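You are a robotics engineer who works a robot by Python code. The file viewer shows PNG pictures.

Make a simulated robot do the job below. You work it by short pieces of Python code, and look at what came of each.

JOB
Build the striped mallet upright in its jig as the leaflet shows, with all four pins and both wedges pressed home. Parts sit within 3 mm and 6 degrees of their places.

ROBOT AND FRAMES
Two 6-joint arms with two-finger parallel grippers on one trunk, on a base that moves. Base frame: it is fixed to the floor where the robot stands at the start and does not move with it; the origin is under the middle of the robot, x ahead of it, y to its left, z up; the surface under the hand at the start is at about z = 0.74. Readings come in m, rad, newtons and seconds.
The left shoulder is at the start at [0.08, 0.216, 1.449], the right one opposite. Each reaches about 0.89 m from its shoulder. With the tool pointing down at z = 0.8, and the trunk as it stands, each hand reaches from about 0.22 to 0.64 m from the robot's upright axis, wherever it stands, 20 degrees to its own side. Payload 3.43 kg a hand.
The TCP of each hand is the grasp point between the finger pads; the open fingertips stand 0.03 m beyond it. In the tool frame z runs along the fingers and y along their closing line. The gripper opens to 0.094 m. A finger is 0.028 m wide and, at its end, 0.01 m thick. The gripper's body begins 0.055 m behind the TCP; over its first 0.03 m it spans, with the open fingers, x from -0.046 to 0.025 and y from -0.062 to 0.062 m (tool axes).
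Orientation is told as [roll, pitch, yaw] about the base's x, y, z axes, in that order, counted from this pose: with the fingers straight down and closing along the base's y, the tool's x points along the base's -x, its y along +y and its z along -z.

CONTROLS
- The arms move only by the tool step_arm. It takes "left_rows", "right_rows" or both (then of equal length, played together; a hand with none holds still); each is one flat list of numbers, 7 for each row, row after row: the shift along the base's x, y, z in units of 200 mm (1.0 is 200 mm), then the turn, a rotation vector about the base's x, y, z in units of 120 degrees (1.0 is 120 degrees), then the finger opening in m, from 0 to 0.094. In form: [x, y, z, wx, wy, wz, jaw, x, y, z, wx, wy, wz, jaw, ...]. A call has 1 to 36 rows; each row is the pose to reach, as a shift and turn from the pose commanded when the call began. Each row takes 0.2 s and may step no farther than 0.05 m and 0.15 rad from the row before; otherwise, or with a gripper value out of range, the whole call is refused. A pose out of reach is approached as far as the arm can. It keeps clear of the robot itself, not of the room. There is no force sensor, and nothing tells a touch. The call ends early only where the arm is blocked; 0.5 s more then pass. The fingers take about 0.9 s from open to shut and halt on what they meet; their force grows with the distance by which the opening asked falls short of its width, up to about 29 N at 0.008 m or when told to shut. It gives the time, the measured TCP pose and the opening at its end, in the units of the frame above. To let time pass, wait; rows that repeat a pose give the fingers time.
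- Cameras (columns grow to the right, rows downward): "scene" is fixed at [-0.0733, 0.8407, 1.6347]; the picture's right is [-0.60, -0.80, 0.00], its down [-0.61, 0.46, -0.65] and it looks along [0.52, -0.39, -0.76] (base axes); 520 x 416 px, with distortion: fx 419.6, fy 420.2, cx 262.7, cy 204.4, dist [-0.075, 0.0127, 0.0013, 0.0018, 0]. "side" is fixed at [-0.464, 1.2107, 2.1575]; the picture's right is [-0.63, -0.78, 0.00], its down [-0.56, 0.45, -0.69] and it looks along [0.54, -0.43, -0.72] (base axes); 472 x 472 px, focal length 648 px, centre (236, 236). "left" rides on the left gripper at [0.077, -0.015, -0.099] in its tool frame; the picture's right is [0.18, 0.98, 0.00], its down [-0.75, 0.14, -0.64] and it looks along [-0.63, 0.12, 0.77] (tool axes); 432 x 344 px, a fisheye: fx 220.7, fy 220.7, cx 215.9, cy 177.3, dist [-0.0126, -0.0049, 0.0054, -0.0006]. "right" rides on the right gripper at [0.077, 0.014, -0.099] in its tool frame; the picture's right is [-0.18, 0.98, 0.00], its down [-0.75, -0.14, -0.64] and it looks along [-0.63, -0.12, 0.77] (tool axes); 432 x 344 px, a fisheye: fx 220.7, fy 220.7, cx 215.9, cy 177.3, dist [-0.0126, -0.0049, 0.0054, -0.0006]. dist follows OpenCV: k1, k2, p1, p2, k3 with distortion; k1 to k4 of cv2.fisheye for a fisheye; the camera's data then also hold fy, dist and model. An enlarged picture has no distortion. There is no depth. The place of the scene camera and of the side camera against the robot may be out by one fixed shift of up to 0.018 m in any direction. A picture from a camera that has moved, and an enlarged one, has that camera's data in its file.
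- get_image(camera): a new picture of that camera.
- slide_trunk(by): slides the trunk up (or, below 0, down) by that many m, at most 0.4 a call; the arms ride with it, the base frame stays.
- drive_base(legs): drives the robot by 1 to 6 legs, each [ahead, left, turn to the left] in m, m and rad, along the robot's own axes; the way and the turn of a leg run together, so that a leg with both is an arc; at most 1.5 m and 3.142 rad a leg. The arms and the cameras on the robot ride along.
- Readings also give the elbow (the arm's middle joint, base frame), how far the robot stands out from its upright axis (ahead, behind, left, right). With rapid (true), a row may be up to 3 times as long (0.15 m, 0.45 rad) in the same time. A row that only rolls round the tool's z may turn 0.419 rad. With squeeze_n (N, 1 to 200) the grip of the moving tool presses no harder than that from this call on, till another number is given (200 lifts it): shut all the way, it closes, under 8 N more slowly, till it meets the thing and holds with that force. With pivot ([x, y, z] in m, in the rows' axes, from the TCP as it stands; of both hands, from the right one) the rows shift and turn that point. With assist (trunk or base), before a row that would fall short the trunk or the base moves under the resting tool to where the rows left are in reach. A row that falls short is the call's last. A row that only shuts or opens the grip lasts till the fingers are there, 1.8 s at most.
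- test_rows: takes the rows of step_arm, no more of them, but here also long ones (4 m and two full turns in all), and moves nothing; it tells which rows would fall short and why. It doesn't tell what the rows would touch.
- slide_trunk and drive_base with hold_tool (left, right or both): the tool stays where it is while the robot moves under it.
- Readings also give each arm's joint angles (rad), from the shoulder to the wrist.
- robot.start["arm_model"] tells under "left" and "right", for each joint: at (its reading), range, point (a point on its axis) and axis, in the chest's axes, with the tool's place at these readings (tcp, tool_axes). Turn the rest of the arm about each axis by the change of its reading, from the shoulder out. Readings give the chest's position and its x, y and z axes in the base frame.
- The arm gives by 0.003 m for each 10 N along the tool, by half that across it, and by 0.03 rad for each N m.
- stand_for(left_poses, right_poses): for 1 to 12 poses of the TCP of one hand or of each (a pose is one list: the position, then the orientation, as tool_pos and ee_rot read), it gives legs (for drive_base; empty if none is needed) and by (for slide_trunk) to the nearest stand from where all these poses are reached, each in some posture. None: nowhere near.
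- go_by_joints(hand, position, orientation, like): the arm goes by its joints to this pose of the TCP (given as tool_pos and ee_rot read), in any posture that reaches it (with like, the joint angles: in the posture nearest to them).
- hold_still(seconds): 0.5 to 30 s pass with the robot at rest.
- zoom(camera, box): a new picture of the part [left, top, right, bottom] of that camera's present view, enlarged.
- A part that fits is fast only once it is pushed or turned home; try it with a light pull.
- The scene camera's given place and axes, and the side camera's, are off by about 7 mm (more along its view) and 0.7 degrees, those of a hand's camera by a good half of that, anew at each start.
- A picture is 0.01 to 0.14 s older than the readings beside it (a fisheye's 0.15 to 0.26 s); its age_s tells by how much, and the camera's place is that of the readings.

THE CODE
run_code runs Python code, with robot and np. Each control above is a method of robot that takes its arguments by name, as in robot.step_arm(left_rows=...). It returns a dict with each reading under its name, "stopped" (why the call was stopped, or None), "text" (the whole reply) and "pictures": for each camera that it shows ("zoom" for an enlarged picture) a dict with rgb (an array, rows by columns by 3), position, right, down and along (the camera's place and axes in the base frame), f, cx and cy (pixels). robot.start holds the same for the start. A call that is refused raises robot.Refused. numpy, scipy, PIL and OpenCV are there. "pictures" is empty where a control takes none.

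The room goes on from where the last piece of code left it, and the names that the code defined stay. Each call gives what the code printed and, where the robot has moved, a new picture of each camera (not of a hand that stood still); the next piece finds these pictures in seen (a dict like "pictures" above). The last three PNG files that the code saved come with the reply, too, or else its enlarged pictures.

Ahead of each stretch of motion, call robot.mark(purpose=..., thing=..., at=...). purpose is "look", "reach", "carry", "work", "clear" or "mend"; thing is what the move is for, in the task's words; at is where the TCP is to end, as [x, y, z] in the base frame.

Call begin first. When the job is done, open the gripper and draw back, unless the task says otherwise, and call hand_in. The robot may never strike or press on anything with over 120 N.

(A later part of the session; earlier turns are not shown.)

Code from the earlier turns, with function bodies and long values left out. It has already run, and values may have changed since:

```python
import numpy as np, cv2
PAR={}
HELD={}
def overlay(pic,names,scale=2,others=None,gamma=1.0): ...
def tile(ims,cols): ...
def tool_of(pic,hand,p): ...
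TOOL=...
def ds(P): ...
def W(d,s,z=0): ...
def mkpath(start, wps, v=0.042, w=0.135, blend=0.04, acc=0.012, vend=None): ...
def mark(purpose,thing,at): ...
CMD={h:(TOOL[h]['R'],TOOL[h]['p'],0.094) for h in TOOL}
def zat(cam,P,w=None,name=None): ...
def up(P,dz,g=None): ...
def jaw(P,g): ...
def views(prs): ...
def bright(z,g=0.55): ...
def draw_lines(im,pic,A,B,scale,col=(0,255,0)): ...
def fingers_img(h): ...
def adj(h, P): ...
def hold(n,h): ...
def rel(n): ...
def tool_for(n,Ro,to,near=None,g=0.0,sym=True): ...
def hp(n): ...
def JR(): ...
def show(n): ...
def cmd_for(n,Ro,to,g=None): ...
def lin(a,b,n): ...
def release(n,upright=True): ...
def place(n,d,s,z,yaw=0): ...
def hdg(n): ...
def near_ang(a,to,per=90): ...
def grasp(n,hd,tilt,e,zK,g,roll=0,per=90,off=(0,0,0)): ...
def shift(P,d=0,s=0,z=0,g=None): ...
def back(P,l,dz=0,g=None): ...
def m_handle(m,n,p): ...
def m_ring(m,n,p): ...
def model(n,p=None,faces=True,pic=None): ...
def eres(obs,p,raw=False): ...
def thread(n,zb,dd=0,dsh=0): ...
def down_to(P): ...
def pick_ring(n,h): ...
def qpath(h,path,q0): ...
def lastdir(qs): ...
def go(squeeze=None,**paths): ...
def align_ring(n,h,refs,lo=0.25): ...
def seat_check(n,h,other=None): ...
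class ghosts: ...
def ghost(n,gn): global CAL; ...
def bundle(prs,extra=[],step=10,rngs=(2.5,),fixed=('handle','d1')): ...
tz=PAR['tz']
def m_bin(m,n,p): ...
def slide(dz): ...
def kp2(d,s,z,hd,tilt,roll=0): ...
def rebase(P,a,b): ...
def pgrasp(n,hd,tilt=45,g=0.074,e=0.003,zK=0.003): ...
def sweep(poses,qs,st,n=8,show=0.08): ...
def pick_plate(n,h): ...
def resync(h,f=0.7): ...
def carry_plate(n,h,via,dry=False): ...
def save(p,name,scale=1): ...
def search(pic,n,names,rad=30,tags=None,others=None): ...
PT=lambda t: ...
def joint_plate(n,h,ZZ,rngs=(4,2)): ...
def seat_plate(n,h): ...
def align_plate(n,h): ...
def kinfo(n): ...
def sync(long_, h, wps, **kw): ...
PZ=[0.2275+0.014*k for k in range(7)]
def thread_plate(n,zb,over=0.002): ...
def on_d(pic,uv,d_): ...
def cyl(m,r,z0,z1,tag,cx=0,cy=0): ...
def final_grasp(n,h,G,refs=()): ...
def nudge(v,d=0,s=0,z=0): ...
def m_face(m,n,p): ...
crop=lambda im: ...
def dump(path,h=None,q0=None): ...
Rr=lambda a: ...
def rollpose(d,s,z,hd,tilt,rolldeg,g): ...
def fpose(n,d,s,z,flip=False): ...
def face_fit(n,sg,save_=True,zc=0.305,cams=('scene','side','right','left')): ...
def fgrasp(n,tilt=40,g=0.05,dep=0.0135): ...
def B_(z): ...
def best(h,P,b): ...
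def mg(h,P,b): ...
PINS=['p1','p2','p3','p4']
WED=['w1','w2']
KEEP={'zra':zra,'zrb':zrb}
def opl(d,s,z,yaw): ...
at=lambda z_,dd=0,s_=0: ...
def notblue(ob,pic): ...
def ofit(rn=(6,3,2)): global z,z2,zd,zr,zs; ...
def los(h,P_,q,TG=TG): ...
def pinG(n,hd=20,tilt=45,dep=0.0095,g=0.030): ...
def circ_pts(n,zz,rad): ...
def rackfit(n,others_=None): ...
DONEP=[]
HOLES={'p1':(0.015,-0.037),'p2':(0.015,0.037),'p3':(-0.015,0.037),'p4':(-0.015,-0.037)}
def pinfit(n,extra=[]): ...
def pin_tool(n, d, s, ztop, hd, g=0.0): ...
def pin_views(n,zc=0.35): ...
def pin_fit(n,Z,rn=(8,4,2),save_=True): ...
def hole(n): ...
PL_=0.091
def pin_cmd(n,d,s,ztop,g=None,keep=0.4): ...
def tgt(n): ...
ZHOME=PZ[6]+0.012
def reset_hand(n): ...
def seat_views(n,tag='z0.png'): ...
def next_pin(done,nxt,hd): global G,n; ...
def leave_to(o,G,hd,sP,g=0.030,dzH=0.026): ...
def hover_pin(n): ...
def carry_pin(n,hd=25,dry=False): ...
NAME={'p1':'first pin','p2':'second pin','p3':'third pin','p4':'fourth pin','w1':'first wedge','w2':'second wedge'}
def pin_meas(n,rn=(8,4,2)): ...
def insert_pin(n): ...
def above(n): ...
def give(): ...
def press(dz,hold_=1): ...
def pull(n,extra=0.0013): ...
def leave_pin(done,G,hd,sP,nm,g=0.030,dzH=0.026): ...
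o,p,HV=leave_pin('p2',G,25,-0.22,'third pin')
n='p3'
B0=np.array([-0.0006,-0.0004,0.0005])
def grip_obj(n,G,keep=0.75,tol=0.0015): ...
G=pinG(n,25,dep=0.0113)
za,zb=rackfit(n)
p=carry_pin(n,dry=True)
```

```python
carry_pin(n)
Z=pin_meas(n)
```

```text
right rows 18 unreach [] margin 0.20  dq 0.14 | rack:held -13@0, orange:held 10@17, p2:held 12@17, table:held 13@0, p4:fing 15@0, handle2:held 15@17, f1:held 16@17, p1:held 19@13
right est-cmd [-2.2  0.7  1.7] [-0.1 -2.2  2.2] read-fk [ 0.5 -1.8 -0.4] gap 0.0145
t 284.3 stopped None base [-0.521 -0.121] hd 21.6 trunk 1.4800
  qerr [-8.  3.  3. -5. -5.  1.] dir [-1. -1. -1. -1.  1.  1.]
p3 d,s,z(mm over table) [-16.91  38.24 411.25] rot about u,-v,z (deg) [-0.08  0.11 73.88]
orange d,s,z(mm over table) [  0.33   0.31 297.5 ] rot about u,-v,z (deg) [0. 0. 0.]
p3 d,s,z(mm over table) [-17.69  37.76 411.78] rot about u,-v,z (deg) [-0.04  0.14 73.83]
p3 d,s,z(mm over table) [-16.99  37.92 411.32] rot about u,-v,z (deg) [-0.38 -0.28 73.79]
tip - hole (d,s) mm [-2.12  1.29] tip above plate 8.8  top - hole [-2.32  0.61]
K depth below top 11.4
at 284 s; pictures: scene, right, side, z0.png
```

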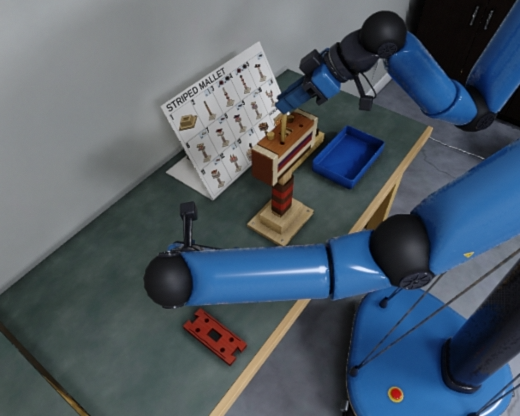

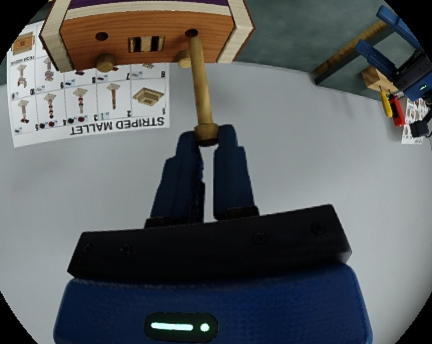

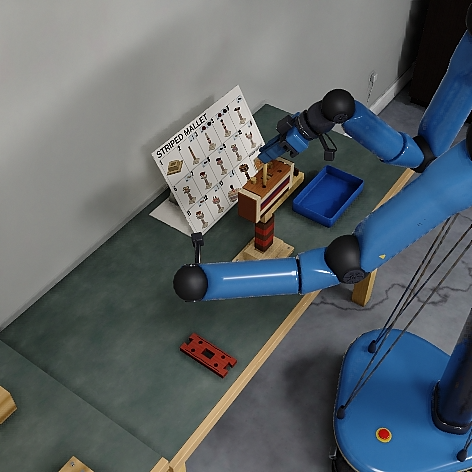

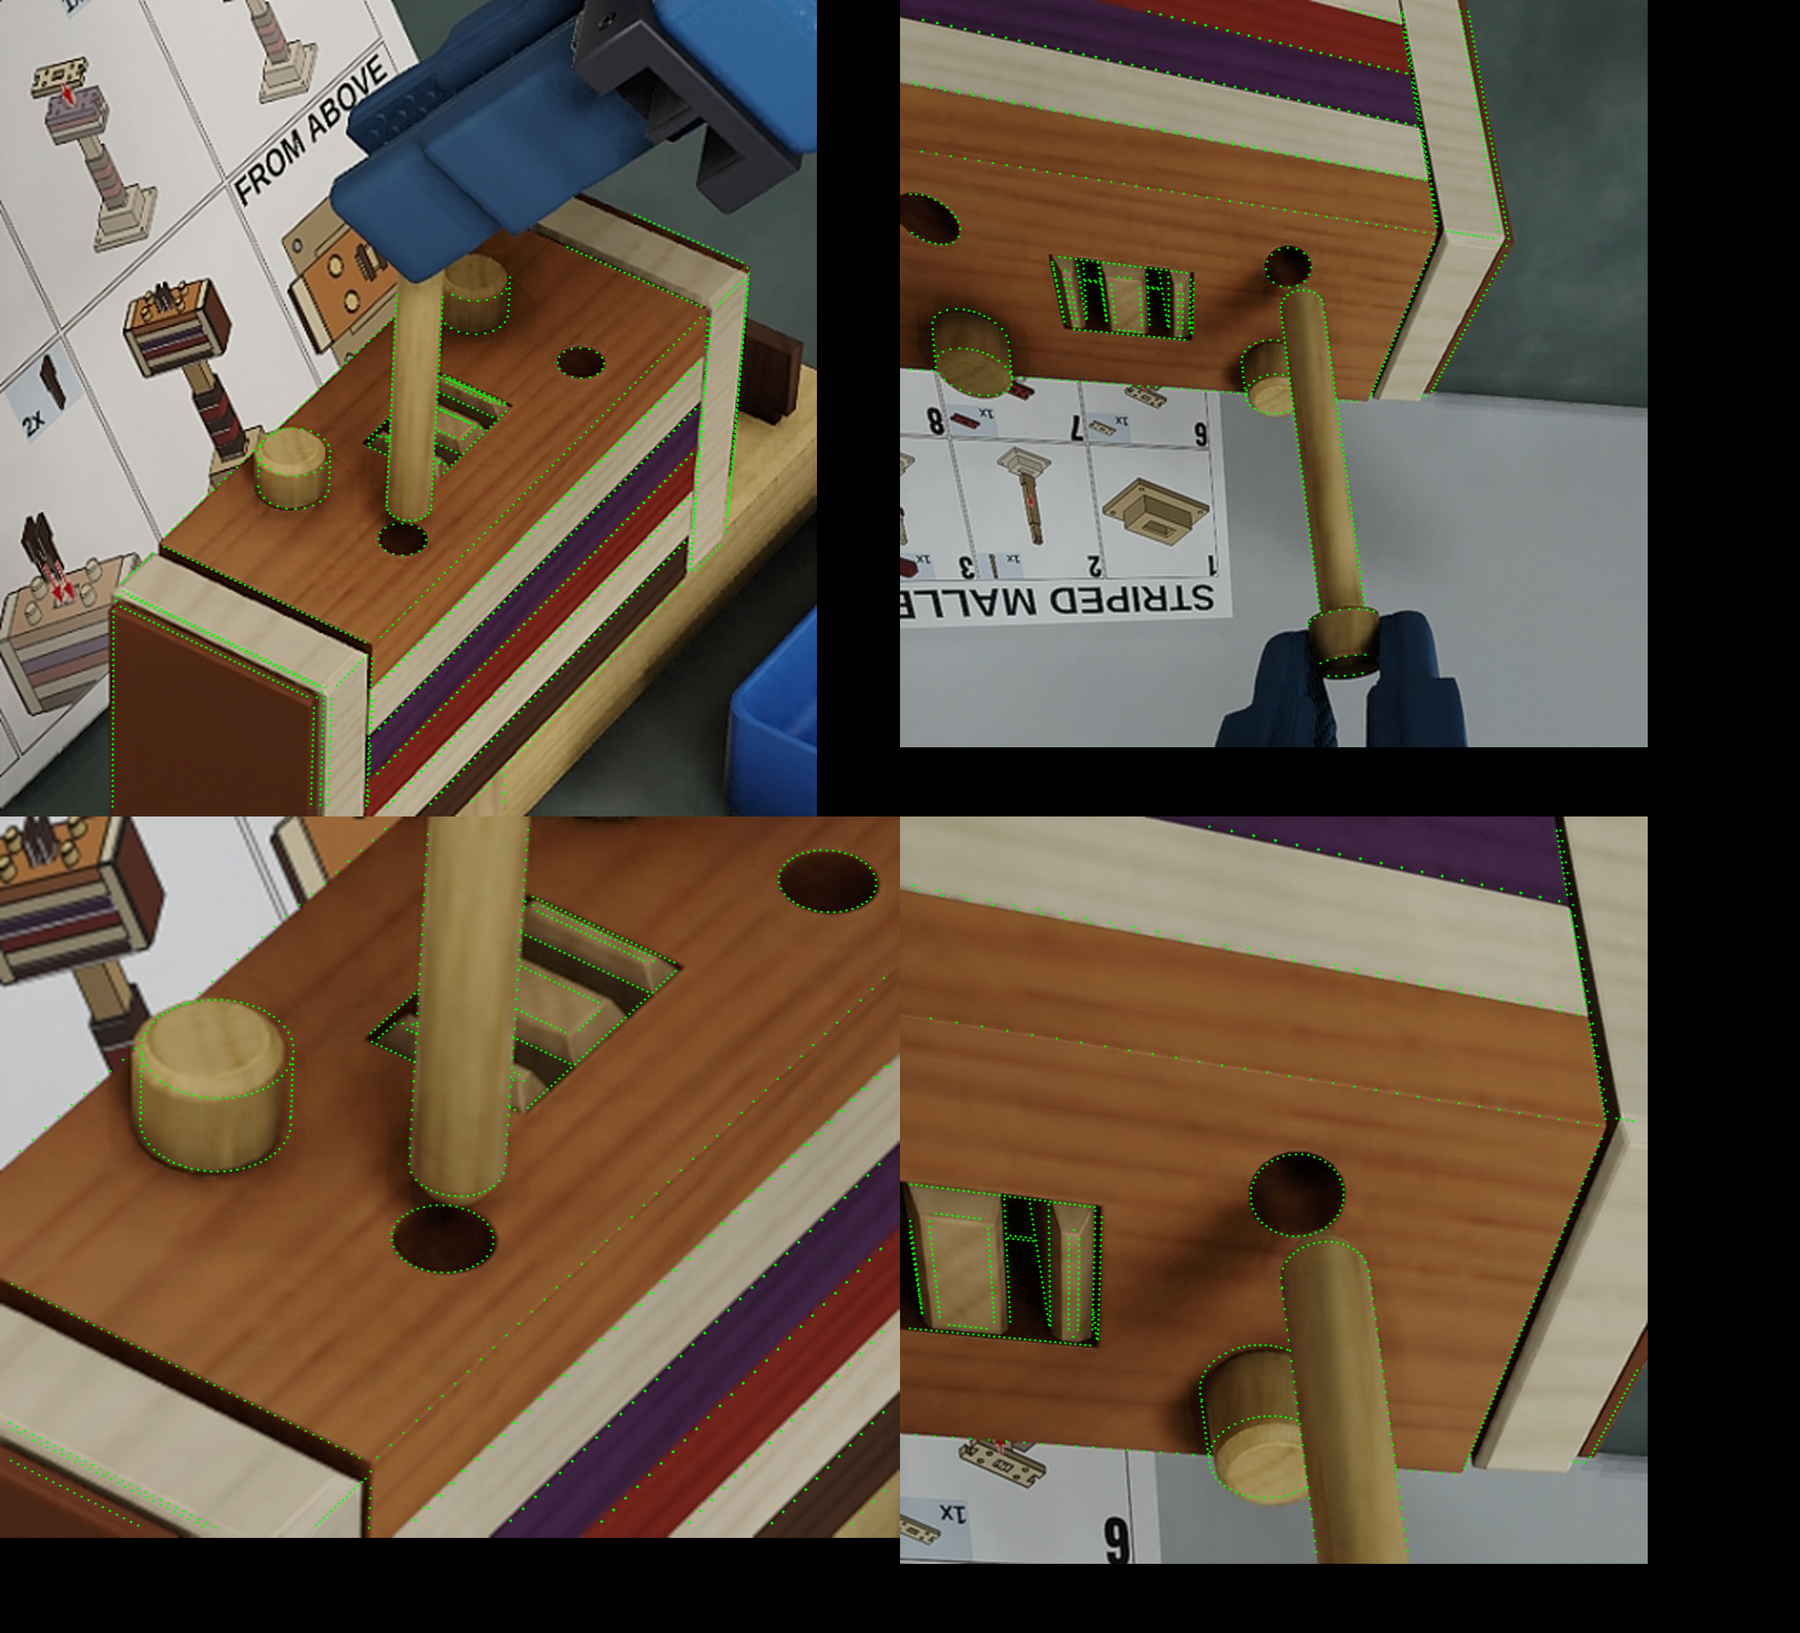

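```python
def tgt(n): return 0.8*hole(n)+0.2*np.array(HOLES[n])
ok=insert_pin(n)
Z=seat_views(n)
```

```text
right est-cmd [-0.6  0.9 -0.2] [-1.3  3.4  2.2] read-fk [-0.3  0.3 -0.4] gap 0.0145
t 285.7 stopped None base [-0.521 -0.121] hd 21.6 trunk 1.4800
  qerr [-0.  3. -2.  3. -4. -0.] dir [ 0.4 -1.  -1.  -0.3  1.   1. ]
right est-cmd [-1.8  1.9  5.6] [ 8.3 -5.7  2.1] read-fk [-1.  -0.5 -1.1] gap 0.0145
t 287.2 stopped None base [-0.521 -0.121] hd 21.6 trunk 1.4800
  qerr [-6.  4. 10. -4. -5.  1.] dir [ 0. -1. -1. -1.  1.  1.]
p3 d,s,z(mm over table) [-14.11  39.48 336.95] rot about u,-v,z (deg) [-0.55 -0.21 73.83]
head above plate by FK 13.4, arm gives 5.6
at 287 s; pictures: scene, right, side, z0.png
```

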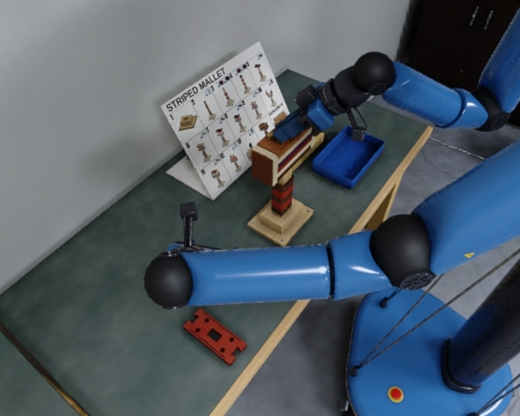

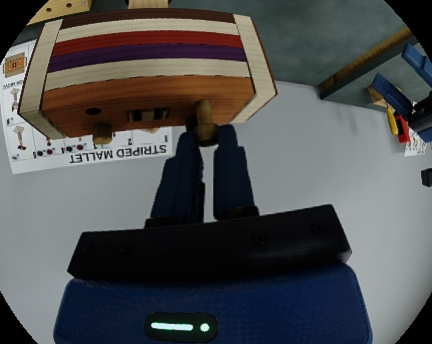

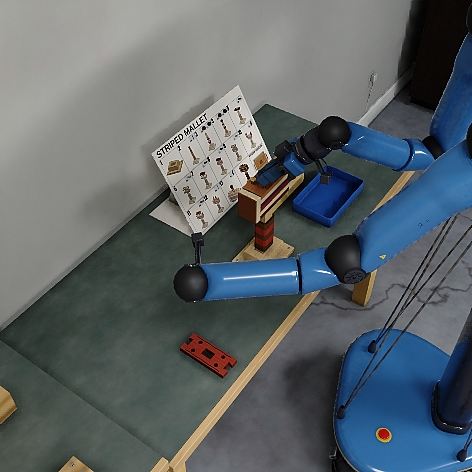

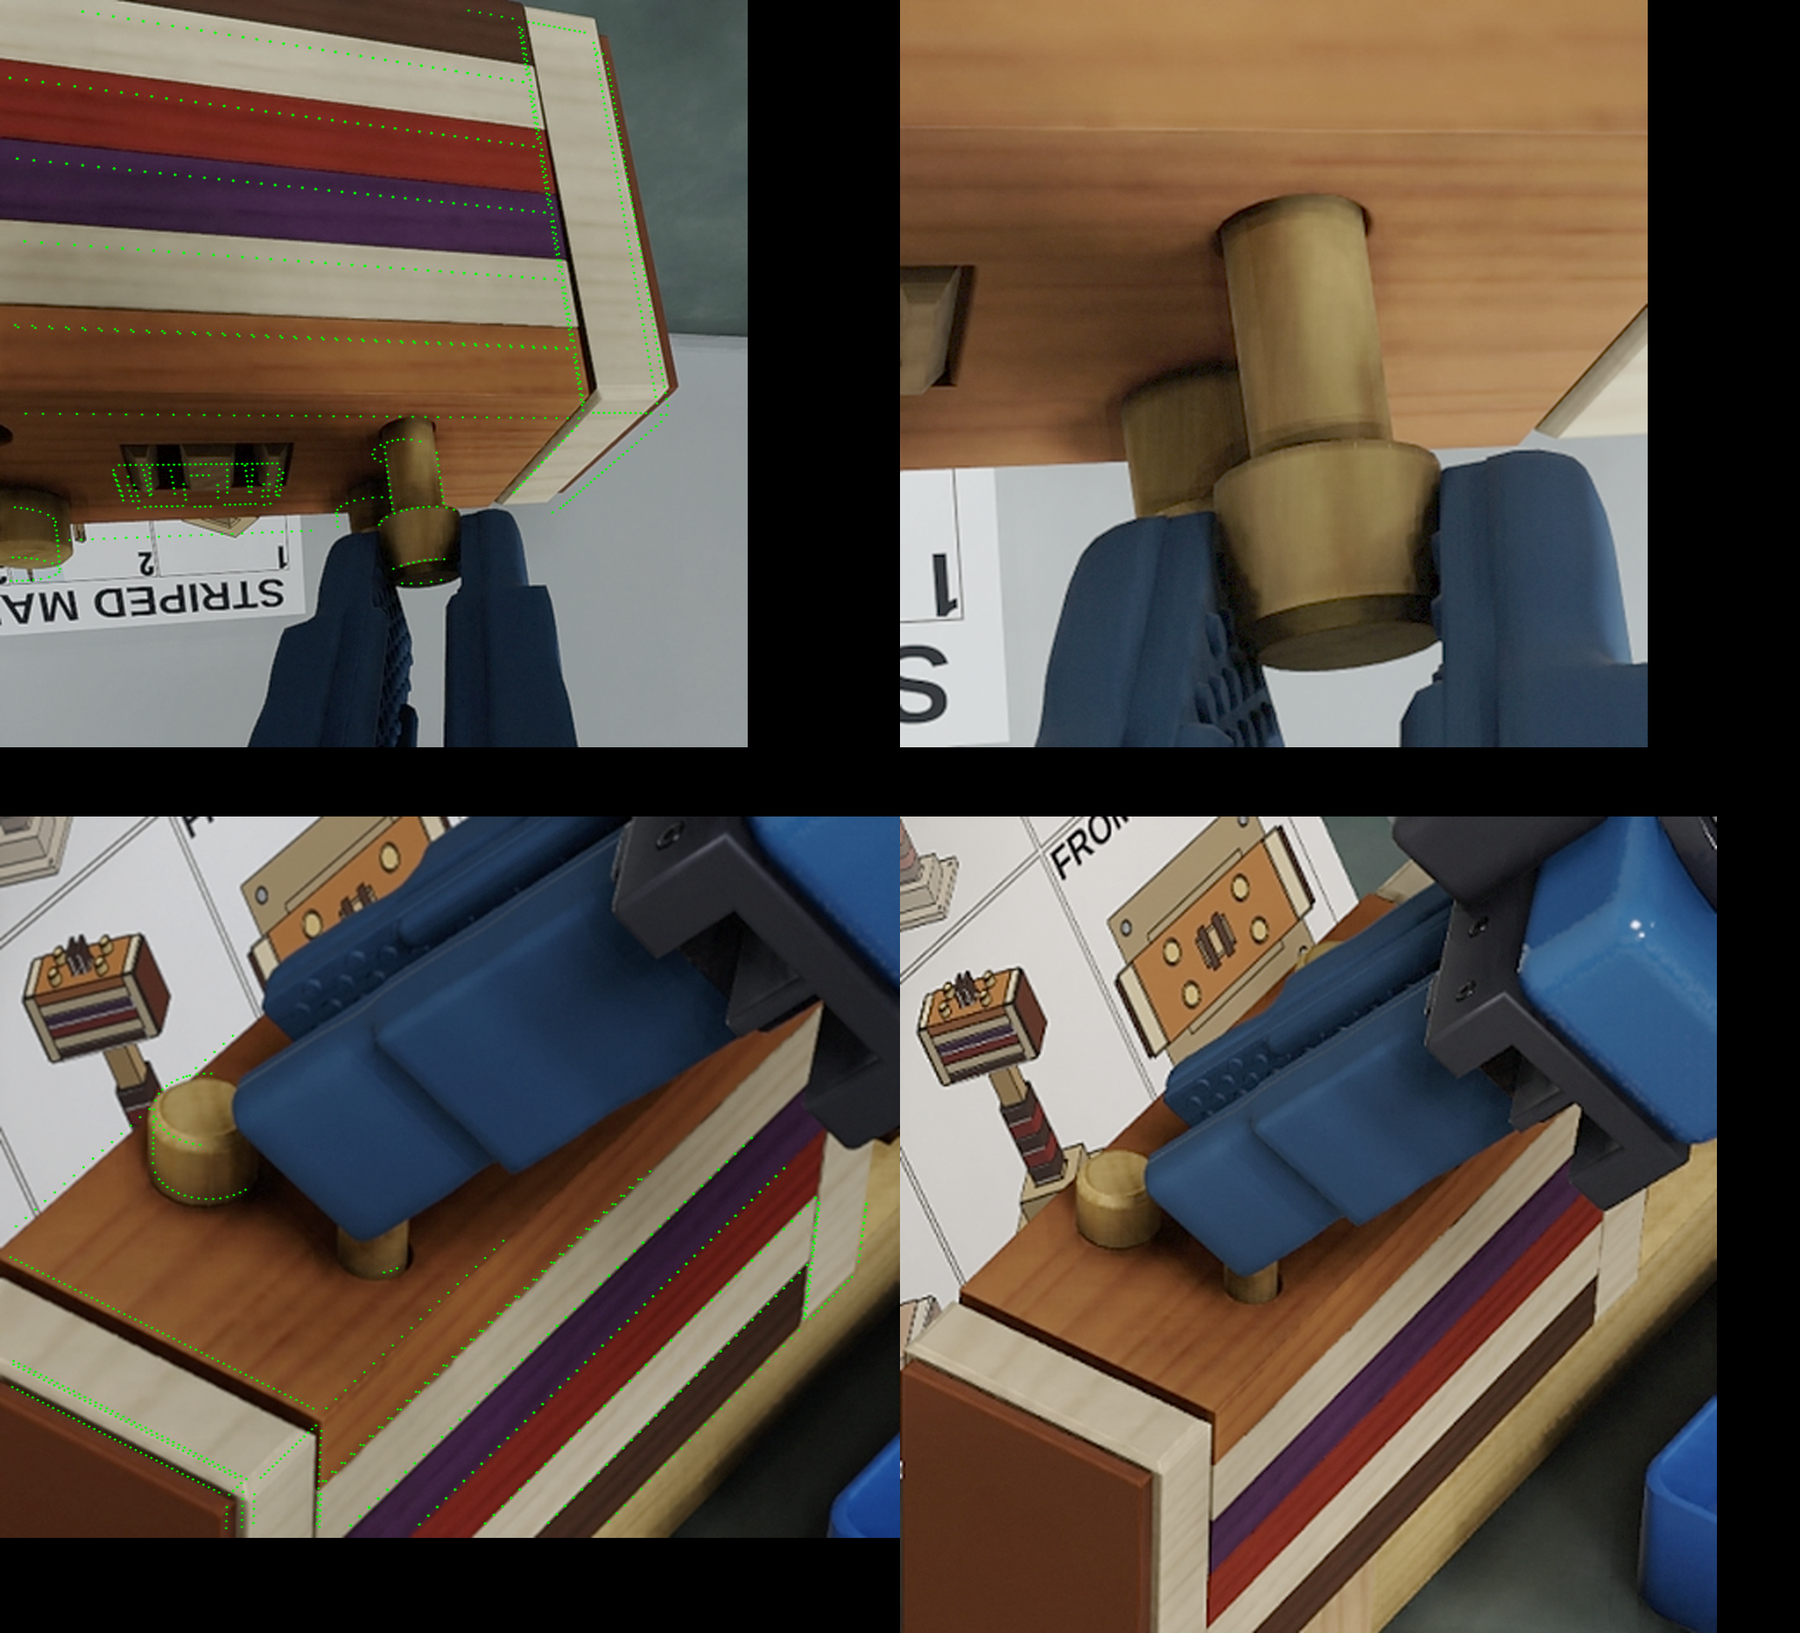

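```python
def press_home(n):
    r=press(0.007,0); print('above %.1f give %.1f'%(above(n)*1000,give()*1000))
    if give()<0.008:
        r=press(above(n)+0.0026+(0.0088-give()),2); print('above %.1f give %.1f'%(above(n)*1000,give()*1000))
press_home(n)
Z=seat_views(n)
```

```text
right est-cmd [-1.   0.6  5.3] [ 9.8 -3.2  3.8] read-fk [ 1.  -1.2 -0.7] gap 0.0145
t 288.3 stopped None base [-0.521 -0.121] hd 21.6 trunk 1.4800
  qerr [-2.  1. 13.  2. -3. -2.] dir [-0.  -1.  -1.  -0.4  1.   1. ]
above 6.2 give 5.3
right est-cmd [-1.7  1.4  9.2] [14.8 -7.7  2.5] read-fk [-1.7 -0.3 -0.5] gap 0.0144
t 289.8 stopped None base [-0.521 -0.121] hd 21.6 trunk 1.4800
  qerr [-4.  2. 21. -2. -7. -1.] dir [ 0.  -1.  -1.  -0.8  1.   1. ]
above -2.2 give 9.2
head above plate by FK -2.2, arm gives 9.2
at 290 s; pictures: scene, right, side, z0.png
```

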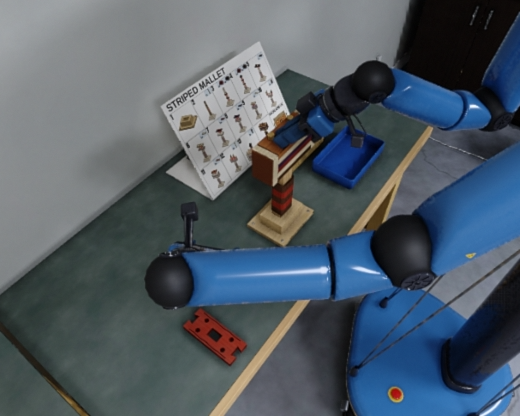

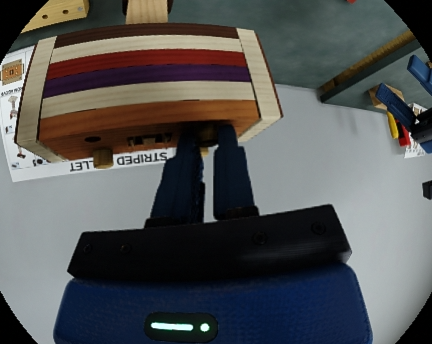

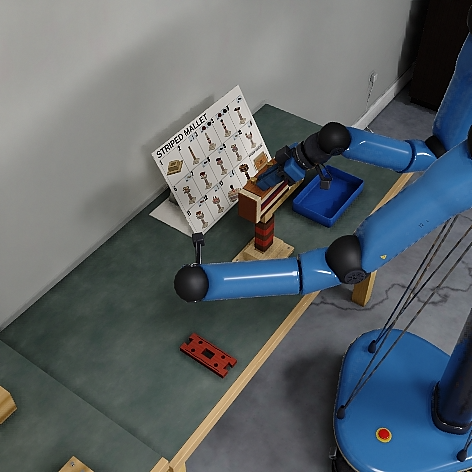

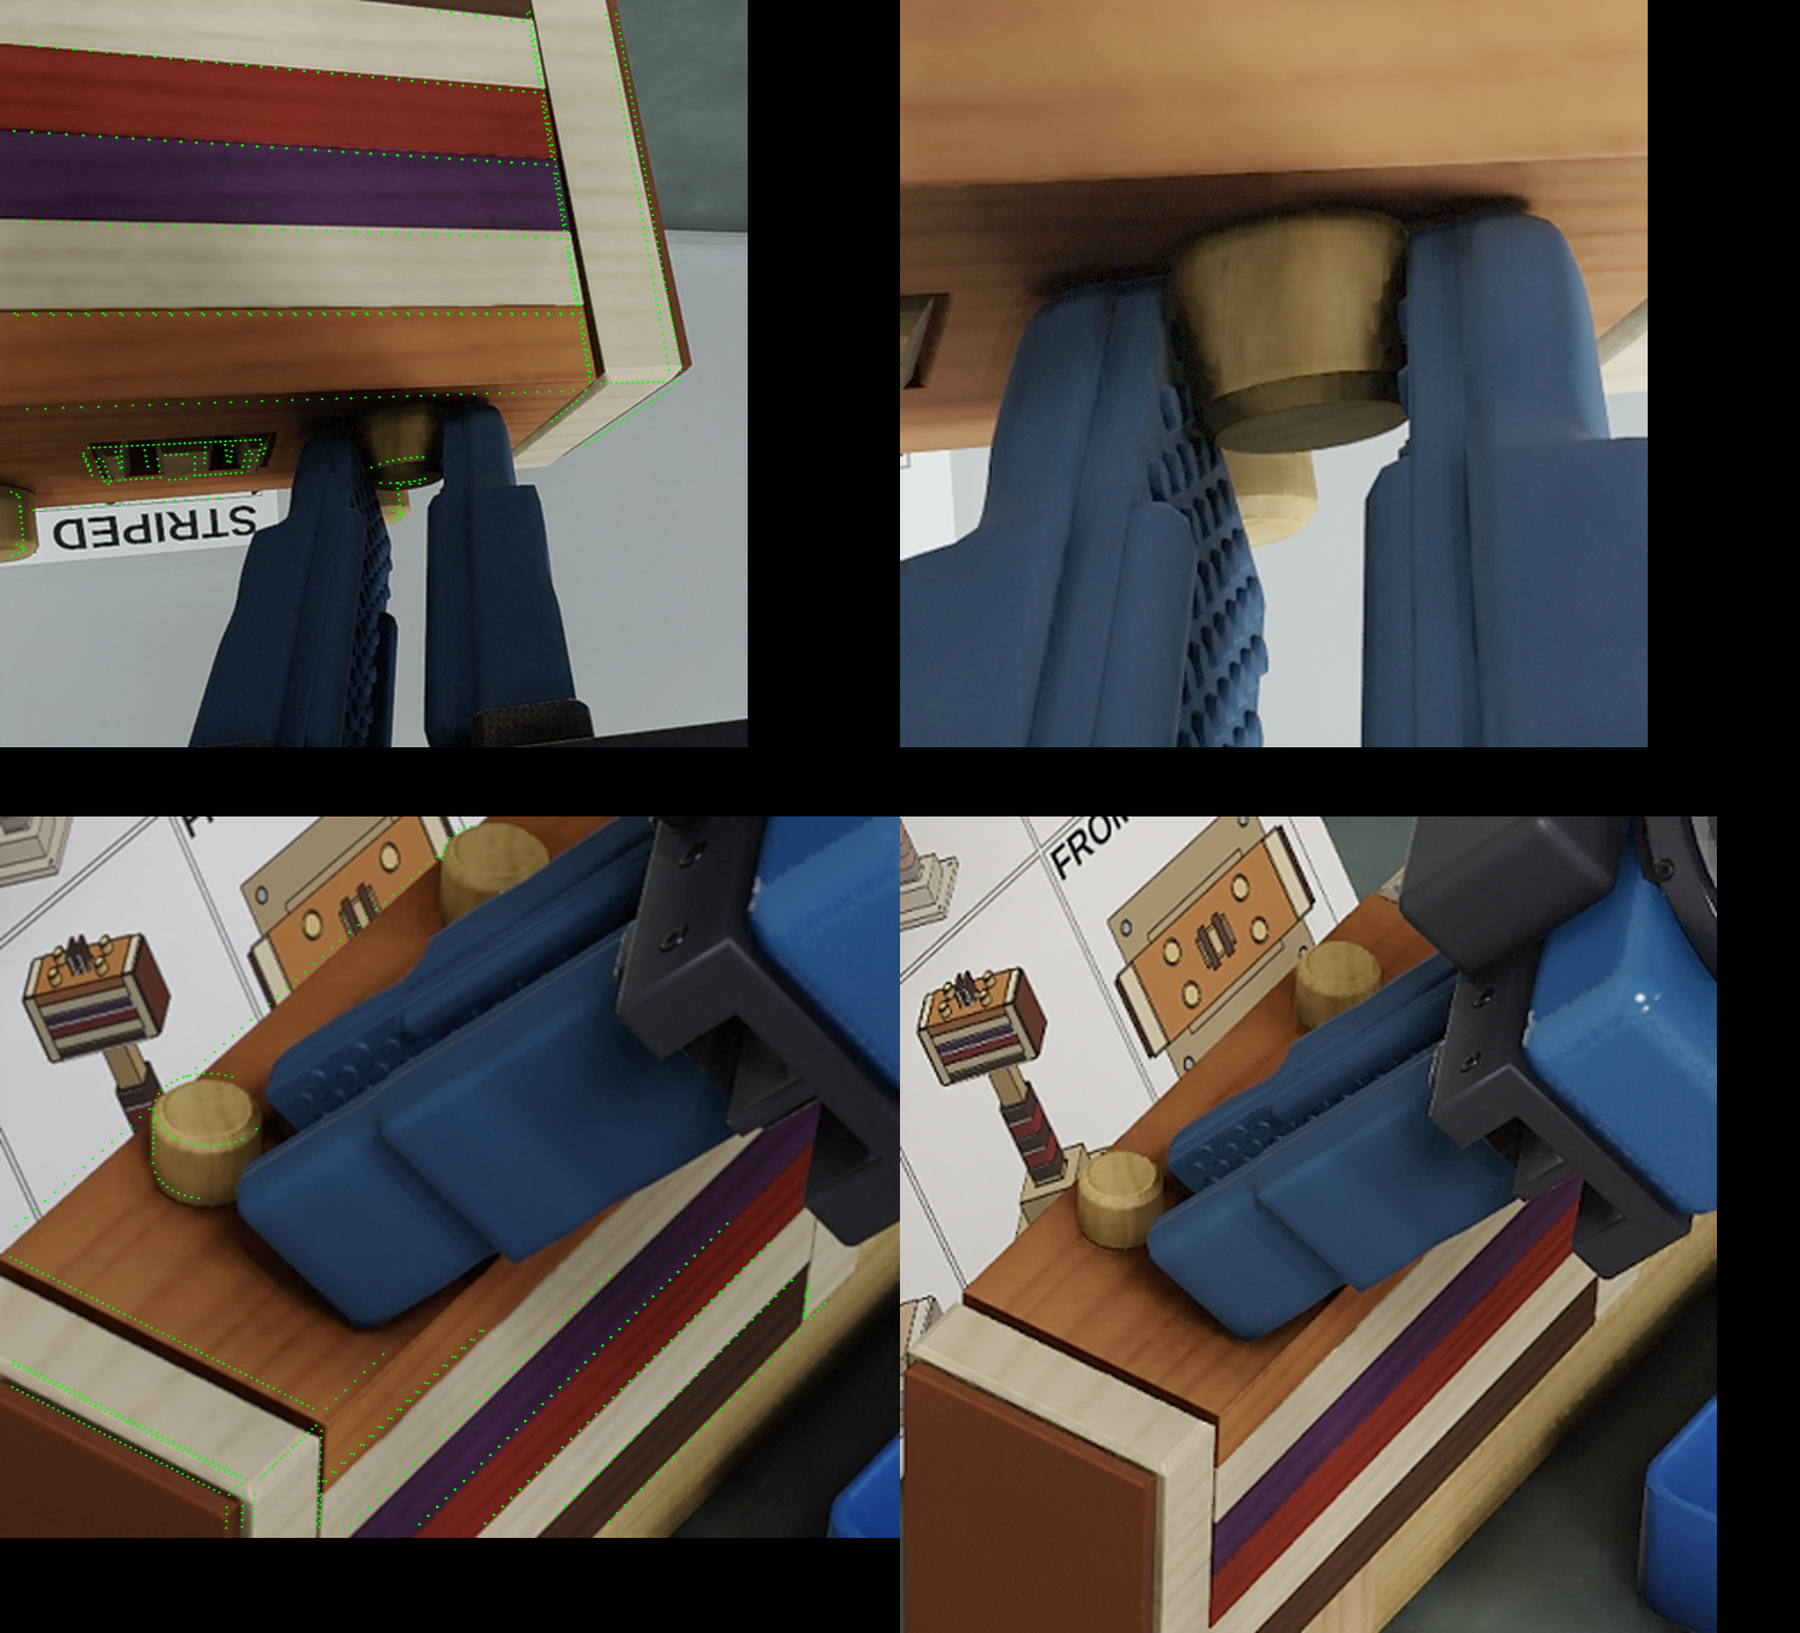

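```python
r=pull(n,extra=0.0016)
Z=seat_views(n)
```

```text
right est-cmd [-0.4  0.3 -0.6] [-0.2  8.3  1.4] read-fk [-0.1 -0.5 -0.4] gap 0.0144
t 290.9 stopped None base [-0.521 -0.121] hd 21.6 trunk 1.4800
  qerr [ 3.  2. -1.  9. -4. -1.] dir [-0.   1.   1.   0.8 -1.  -1. ]
pull 12.9: above 0.7 give -0.6
head above plate by FK 0.7, arm gives -0.6
at 291 s; pictures: scene, side, z0.png
```

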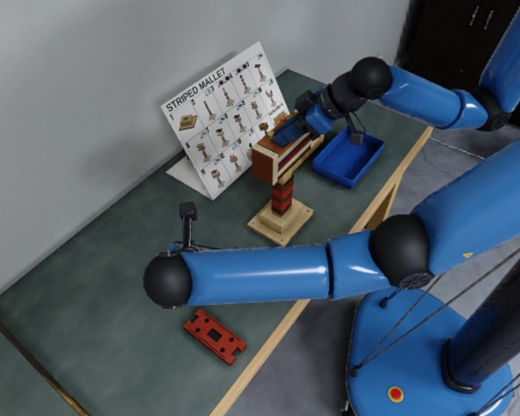

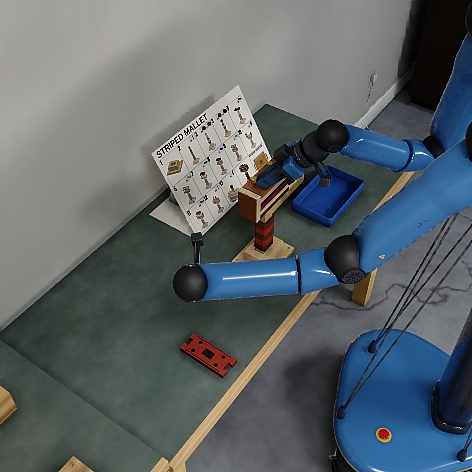

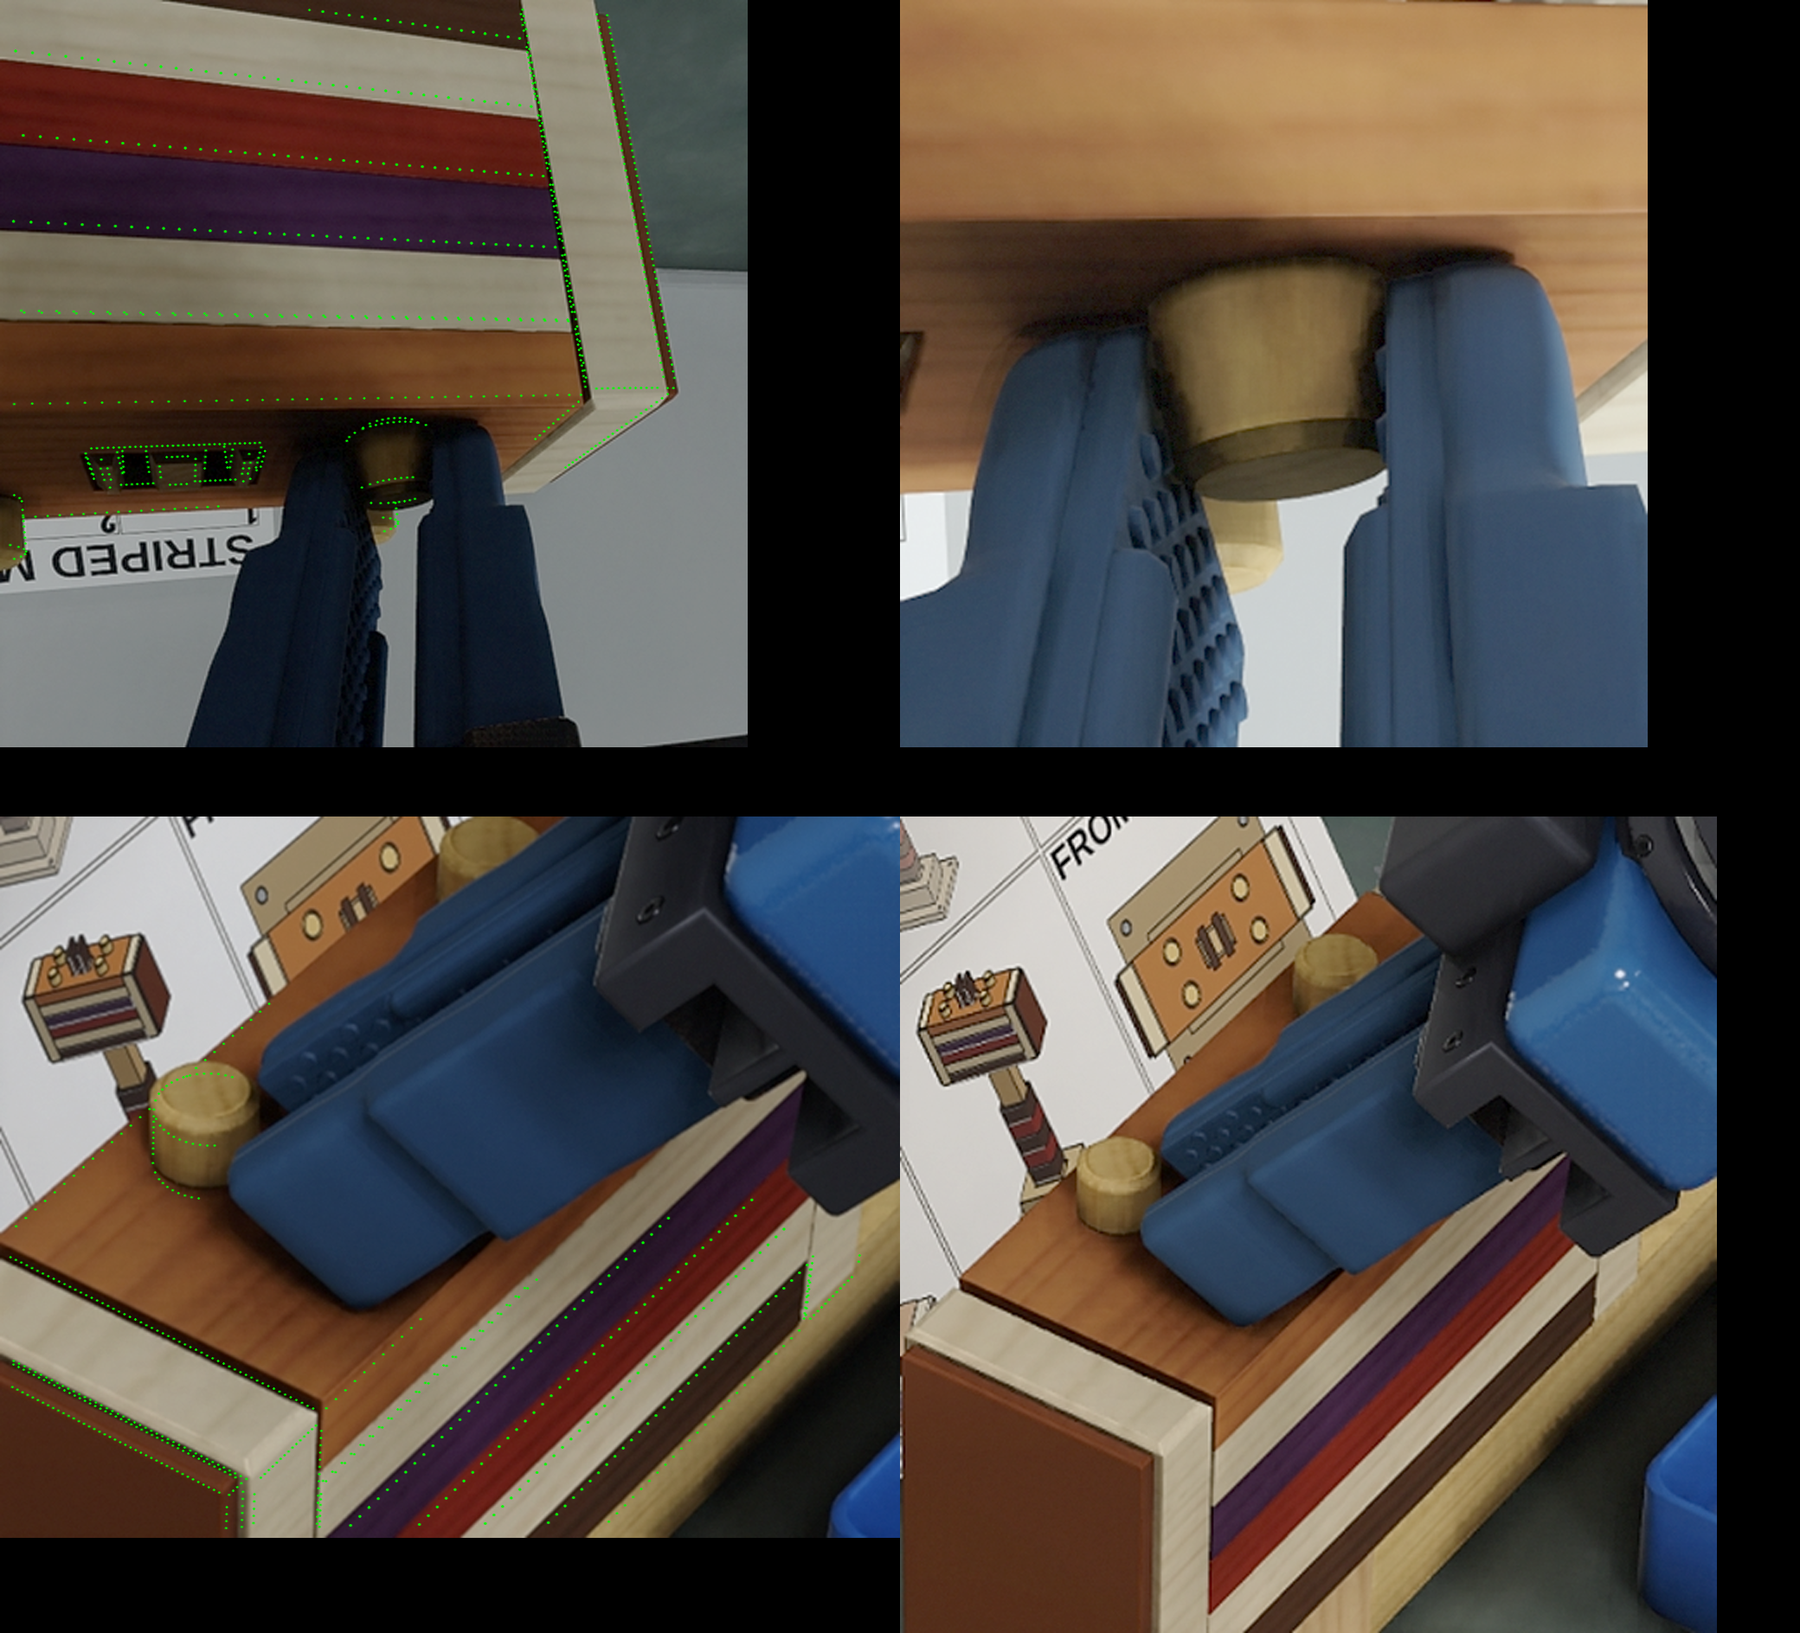

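```python
G=pinG('p4',25,dep=0.0113)
o,p,HV=leave_pin('p3',G,25,-0.26,'fourth pin'); o=up(o,-0.0005)
mark('clear','third pin',o[1]); r=go(right=[o])
mark('reach','fourth pin',HV[1]); r=go(right=p+[p[-1]]*2)
n='p4'; zs,zd=hover_pin(n)
KEEP['zw1']=zat('right',W(0.1,-0.31,tz+0.045),90); save(overlay(KEEP['zw1'],WED+['rack'],2,gamma=0.6),'z1.png')
```

```text
right rows 16 unreach [] margin 0.28  dq 0.15 | p3:tip 4@0, handle2:tip 6@0, orange:tip 7@0, f1:tip 8@0, p2:tip 8@0, p4:tip 17@15, cream2:tip 21@0, p1:tip 25@3
right est-cmd [-0.8  0.2  1. ] [ 0.3 -3.5  2.4] read-fk [ 0.   1.1 -0.7] gap 0.0302
t 292.3 stopped None base [-0.521 -0.121] hd 21.6 trunk 1.4800
  qerr [-2. -2.  4. -2. -0. -2.] dir [ 0.  -0.4 -0.8 -0.1  1.   0.4]
right est-cmd [-0.7  1.   0.2] [-0.6  1.1  2.3] read-fk [ 0.5  0.4 -1.2] gap 0.0302
t 296.7 stopped None base [-0.521 -0.121] hd 21.6 trunk 1.4800
  qerr [-2. -1.  4. -2. -2.  3.] dir [-1.  1. -1.  1.  1. -1.]
right125.t0=0.24(0.10) right125.t1=-1.56(0.07) right125.t2=-0.15(0.05) right125.r0=-1.67(0.55) right125.r1=-2.33(0.60) right125.r2=-2.53(0.65)
right/rack 87/87 med 0.22; right/p4 115/117 med 0.25; right/p4 144/159 med 0.38
K rel pin top: fwd -0.7 side -0.3 z 14.7
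p4 d,s,z(mm over table) [ 100.   -259.57   97.06] rot about u,-v,z (deg) [-0.04  0.37 73.99]
at 297 s; pictures: scene, right, side, z0.png, z1.png
```

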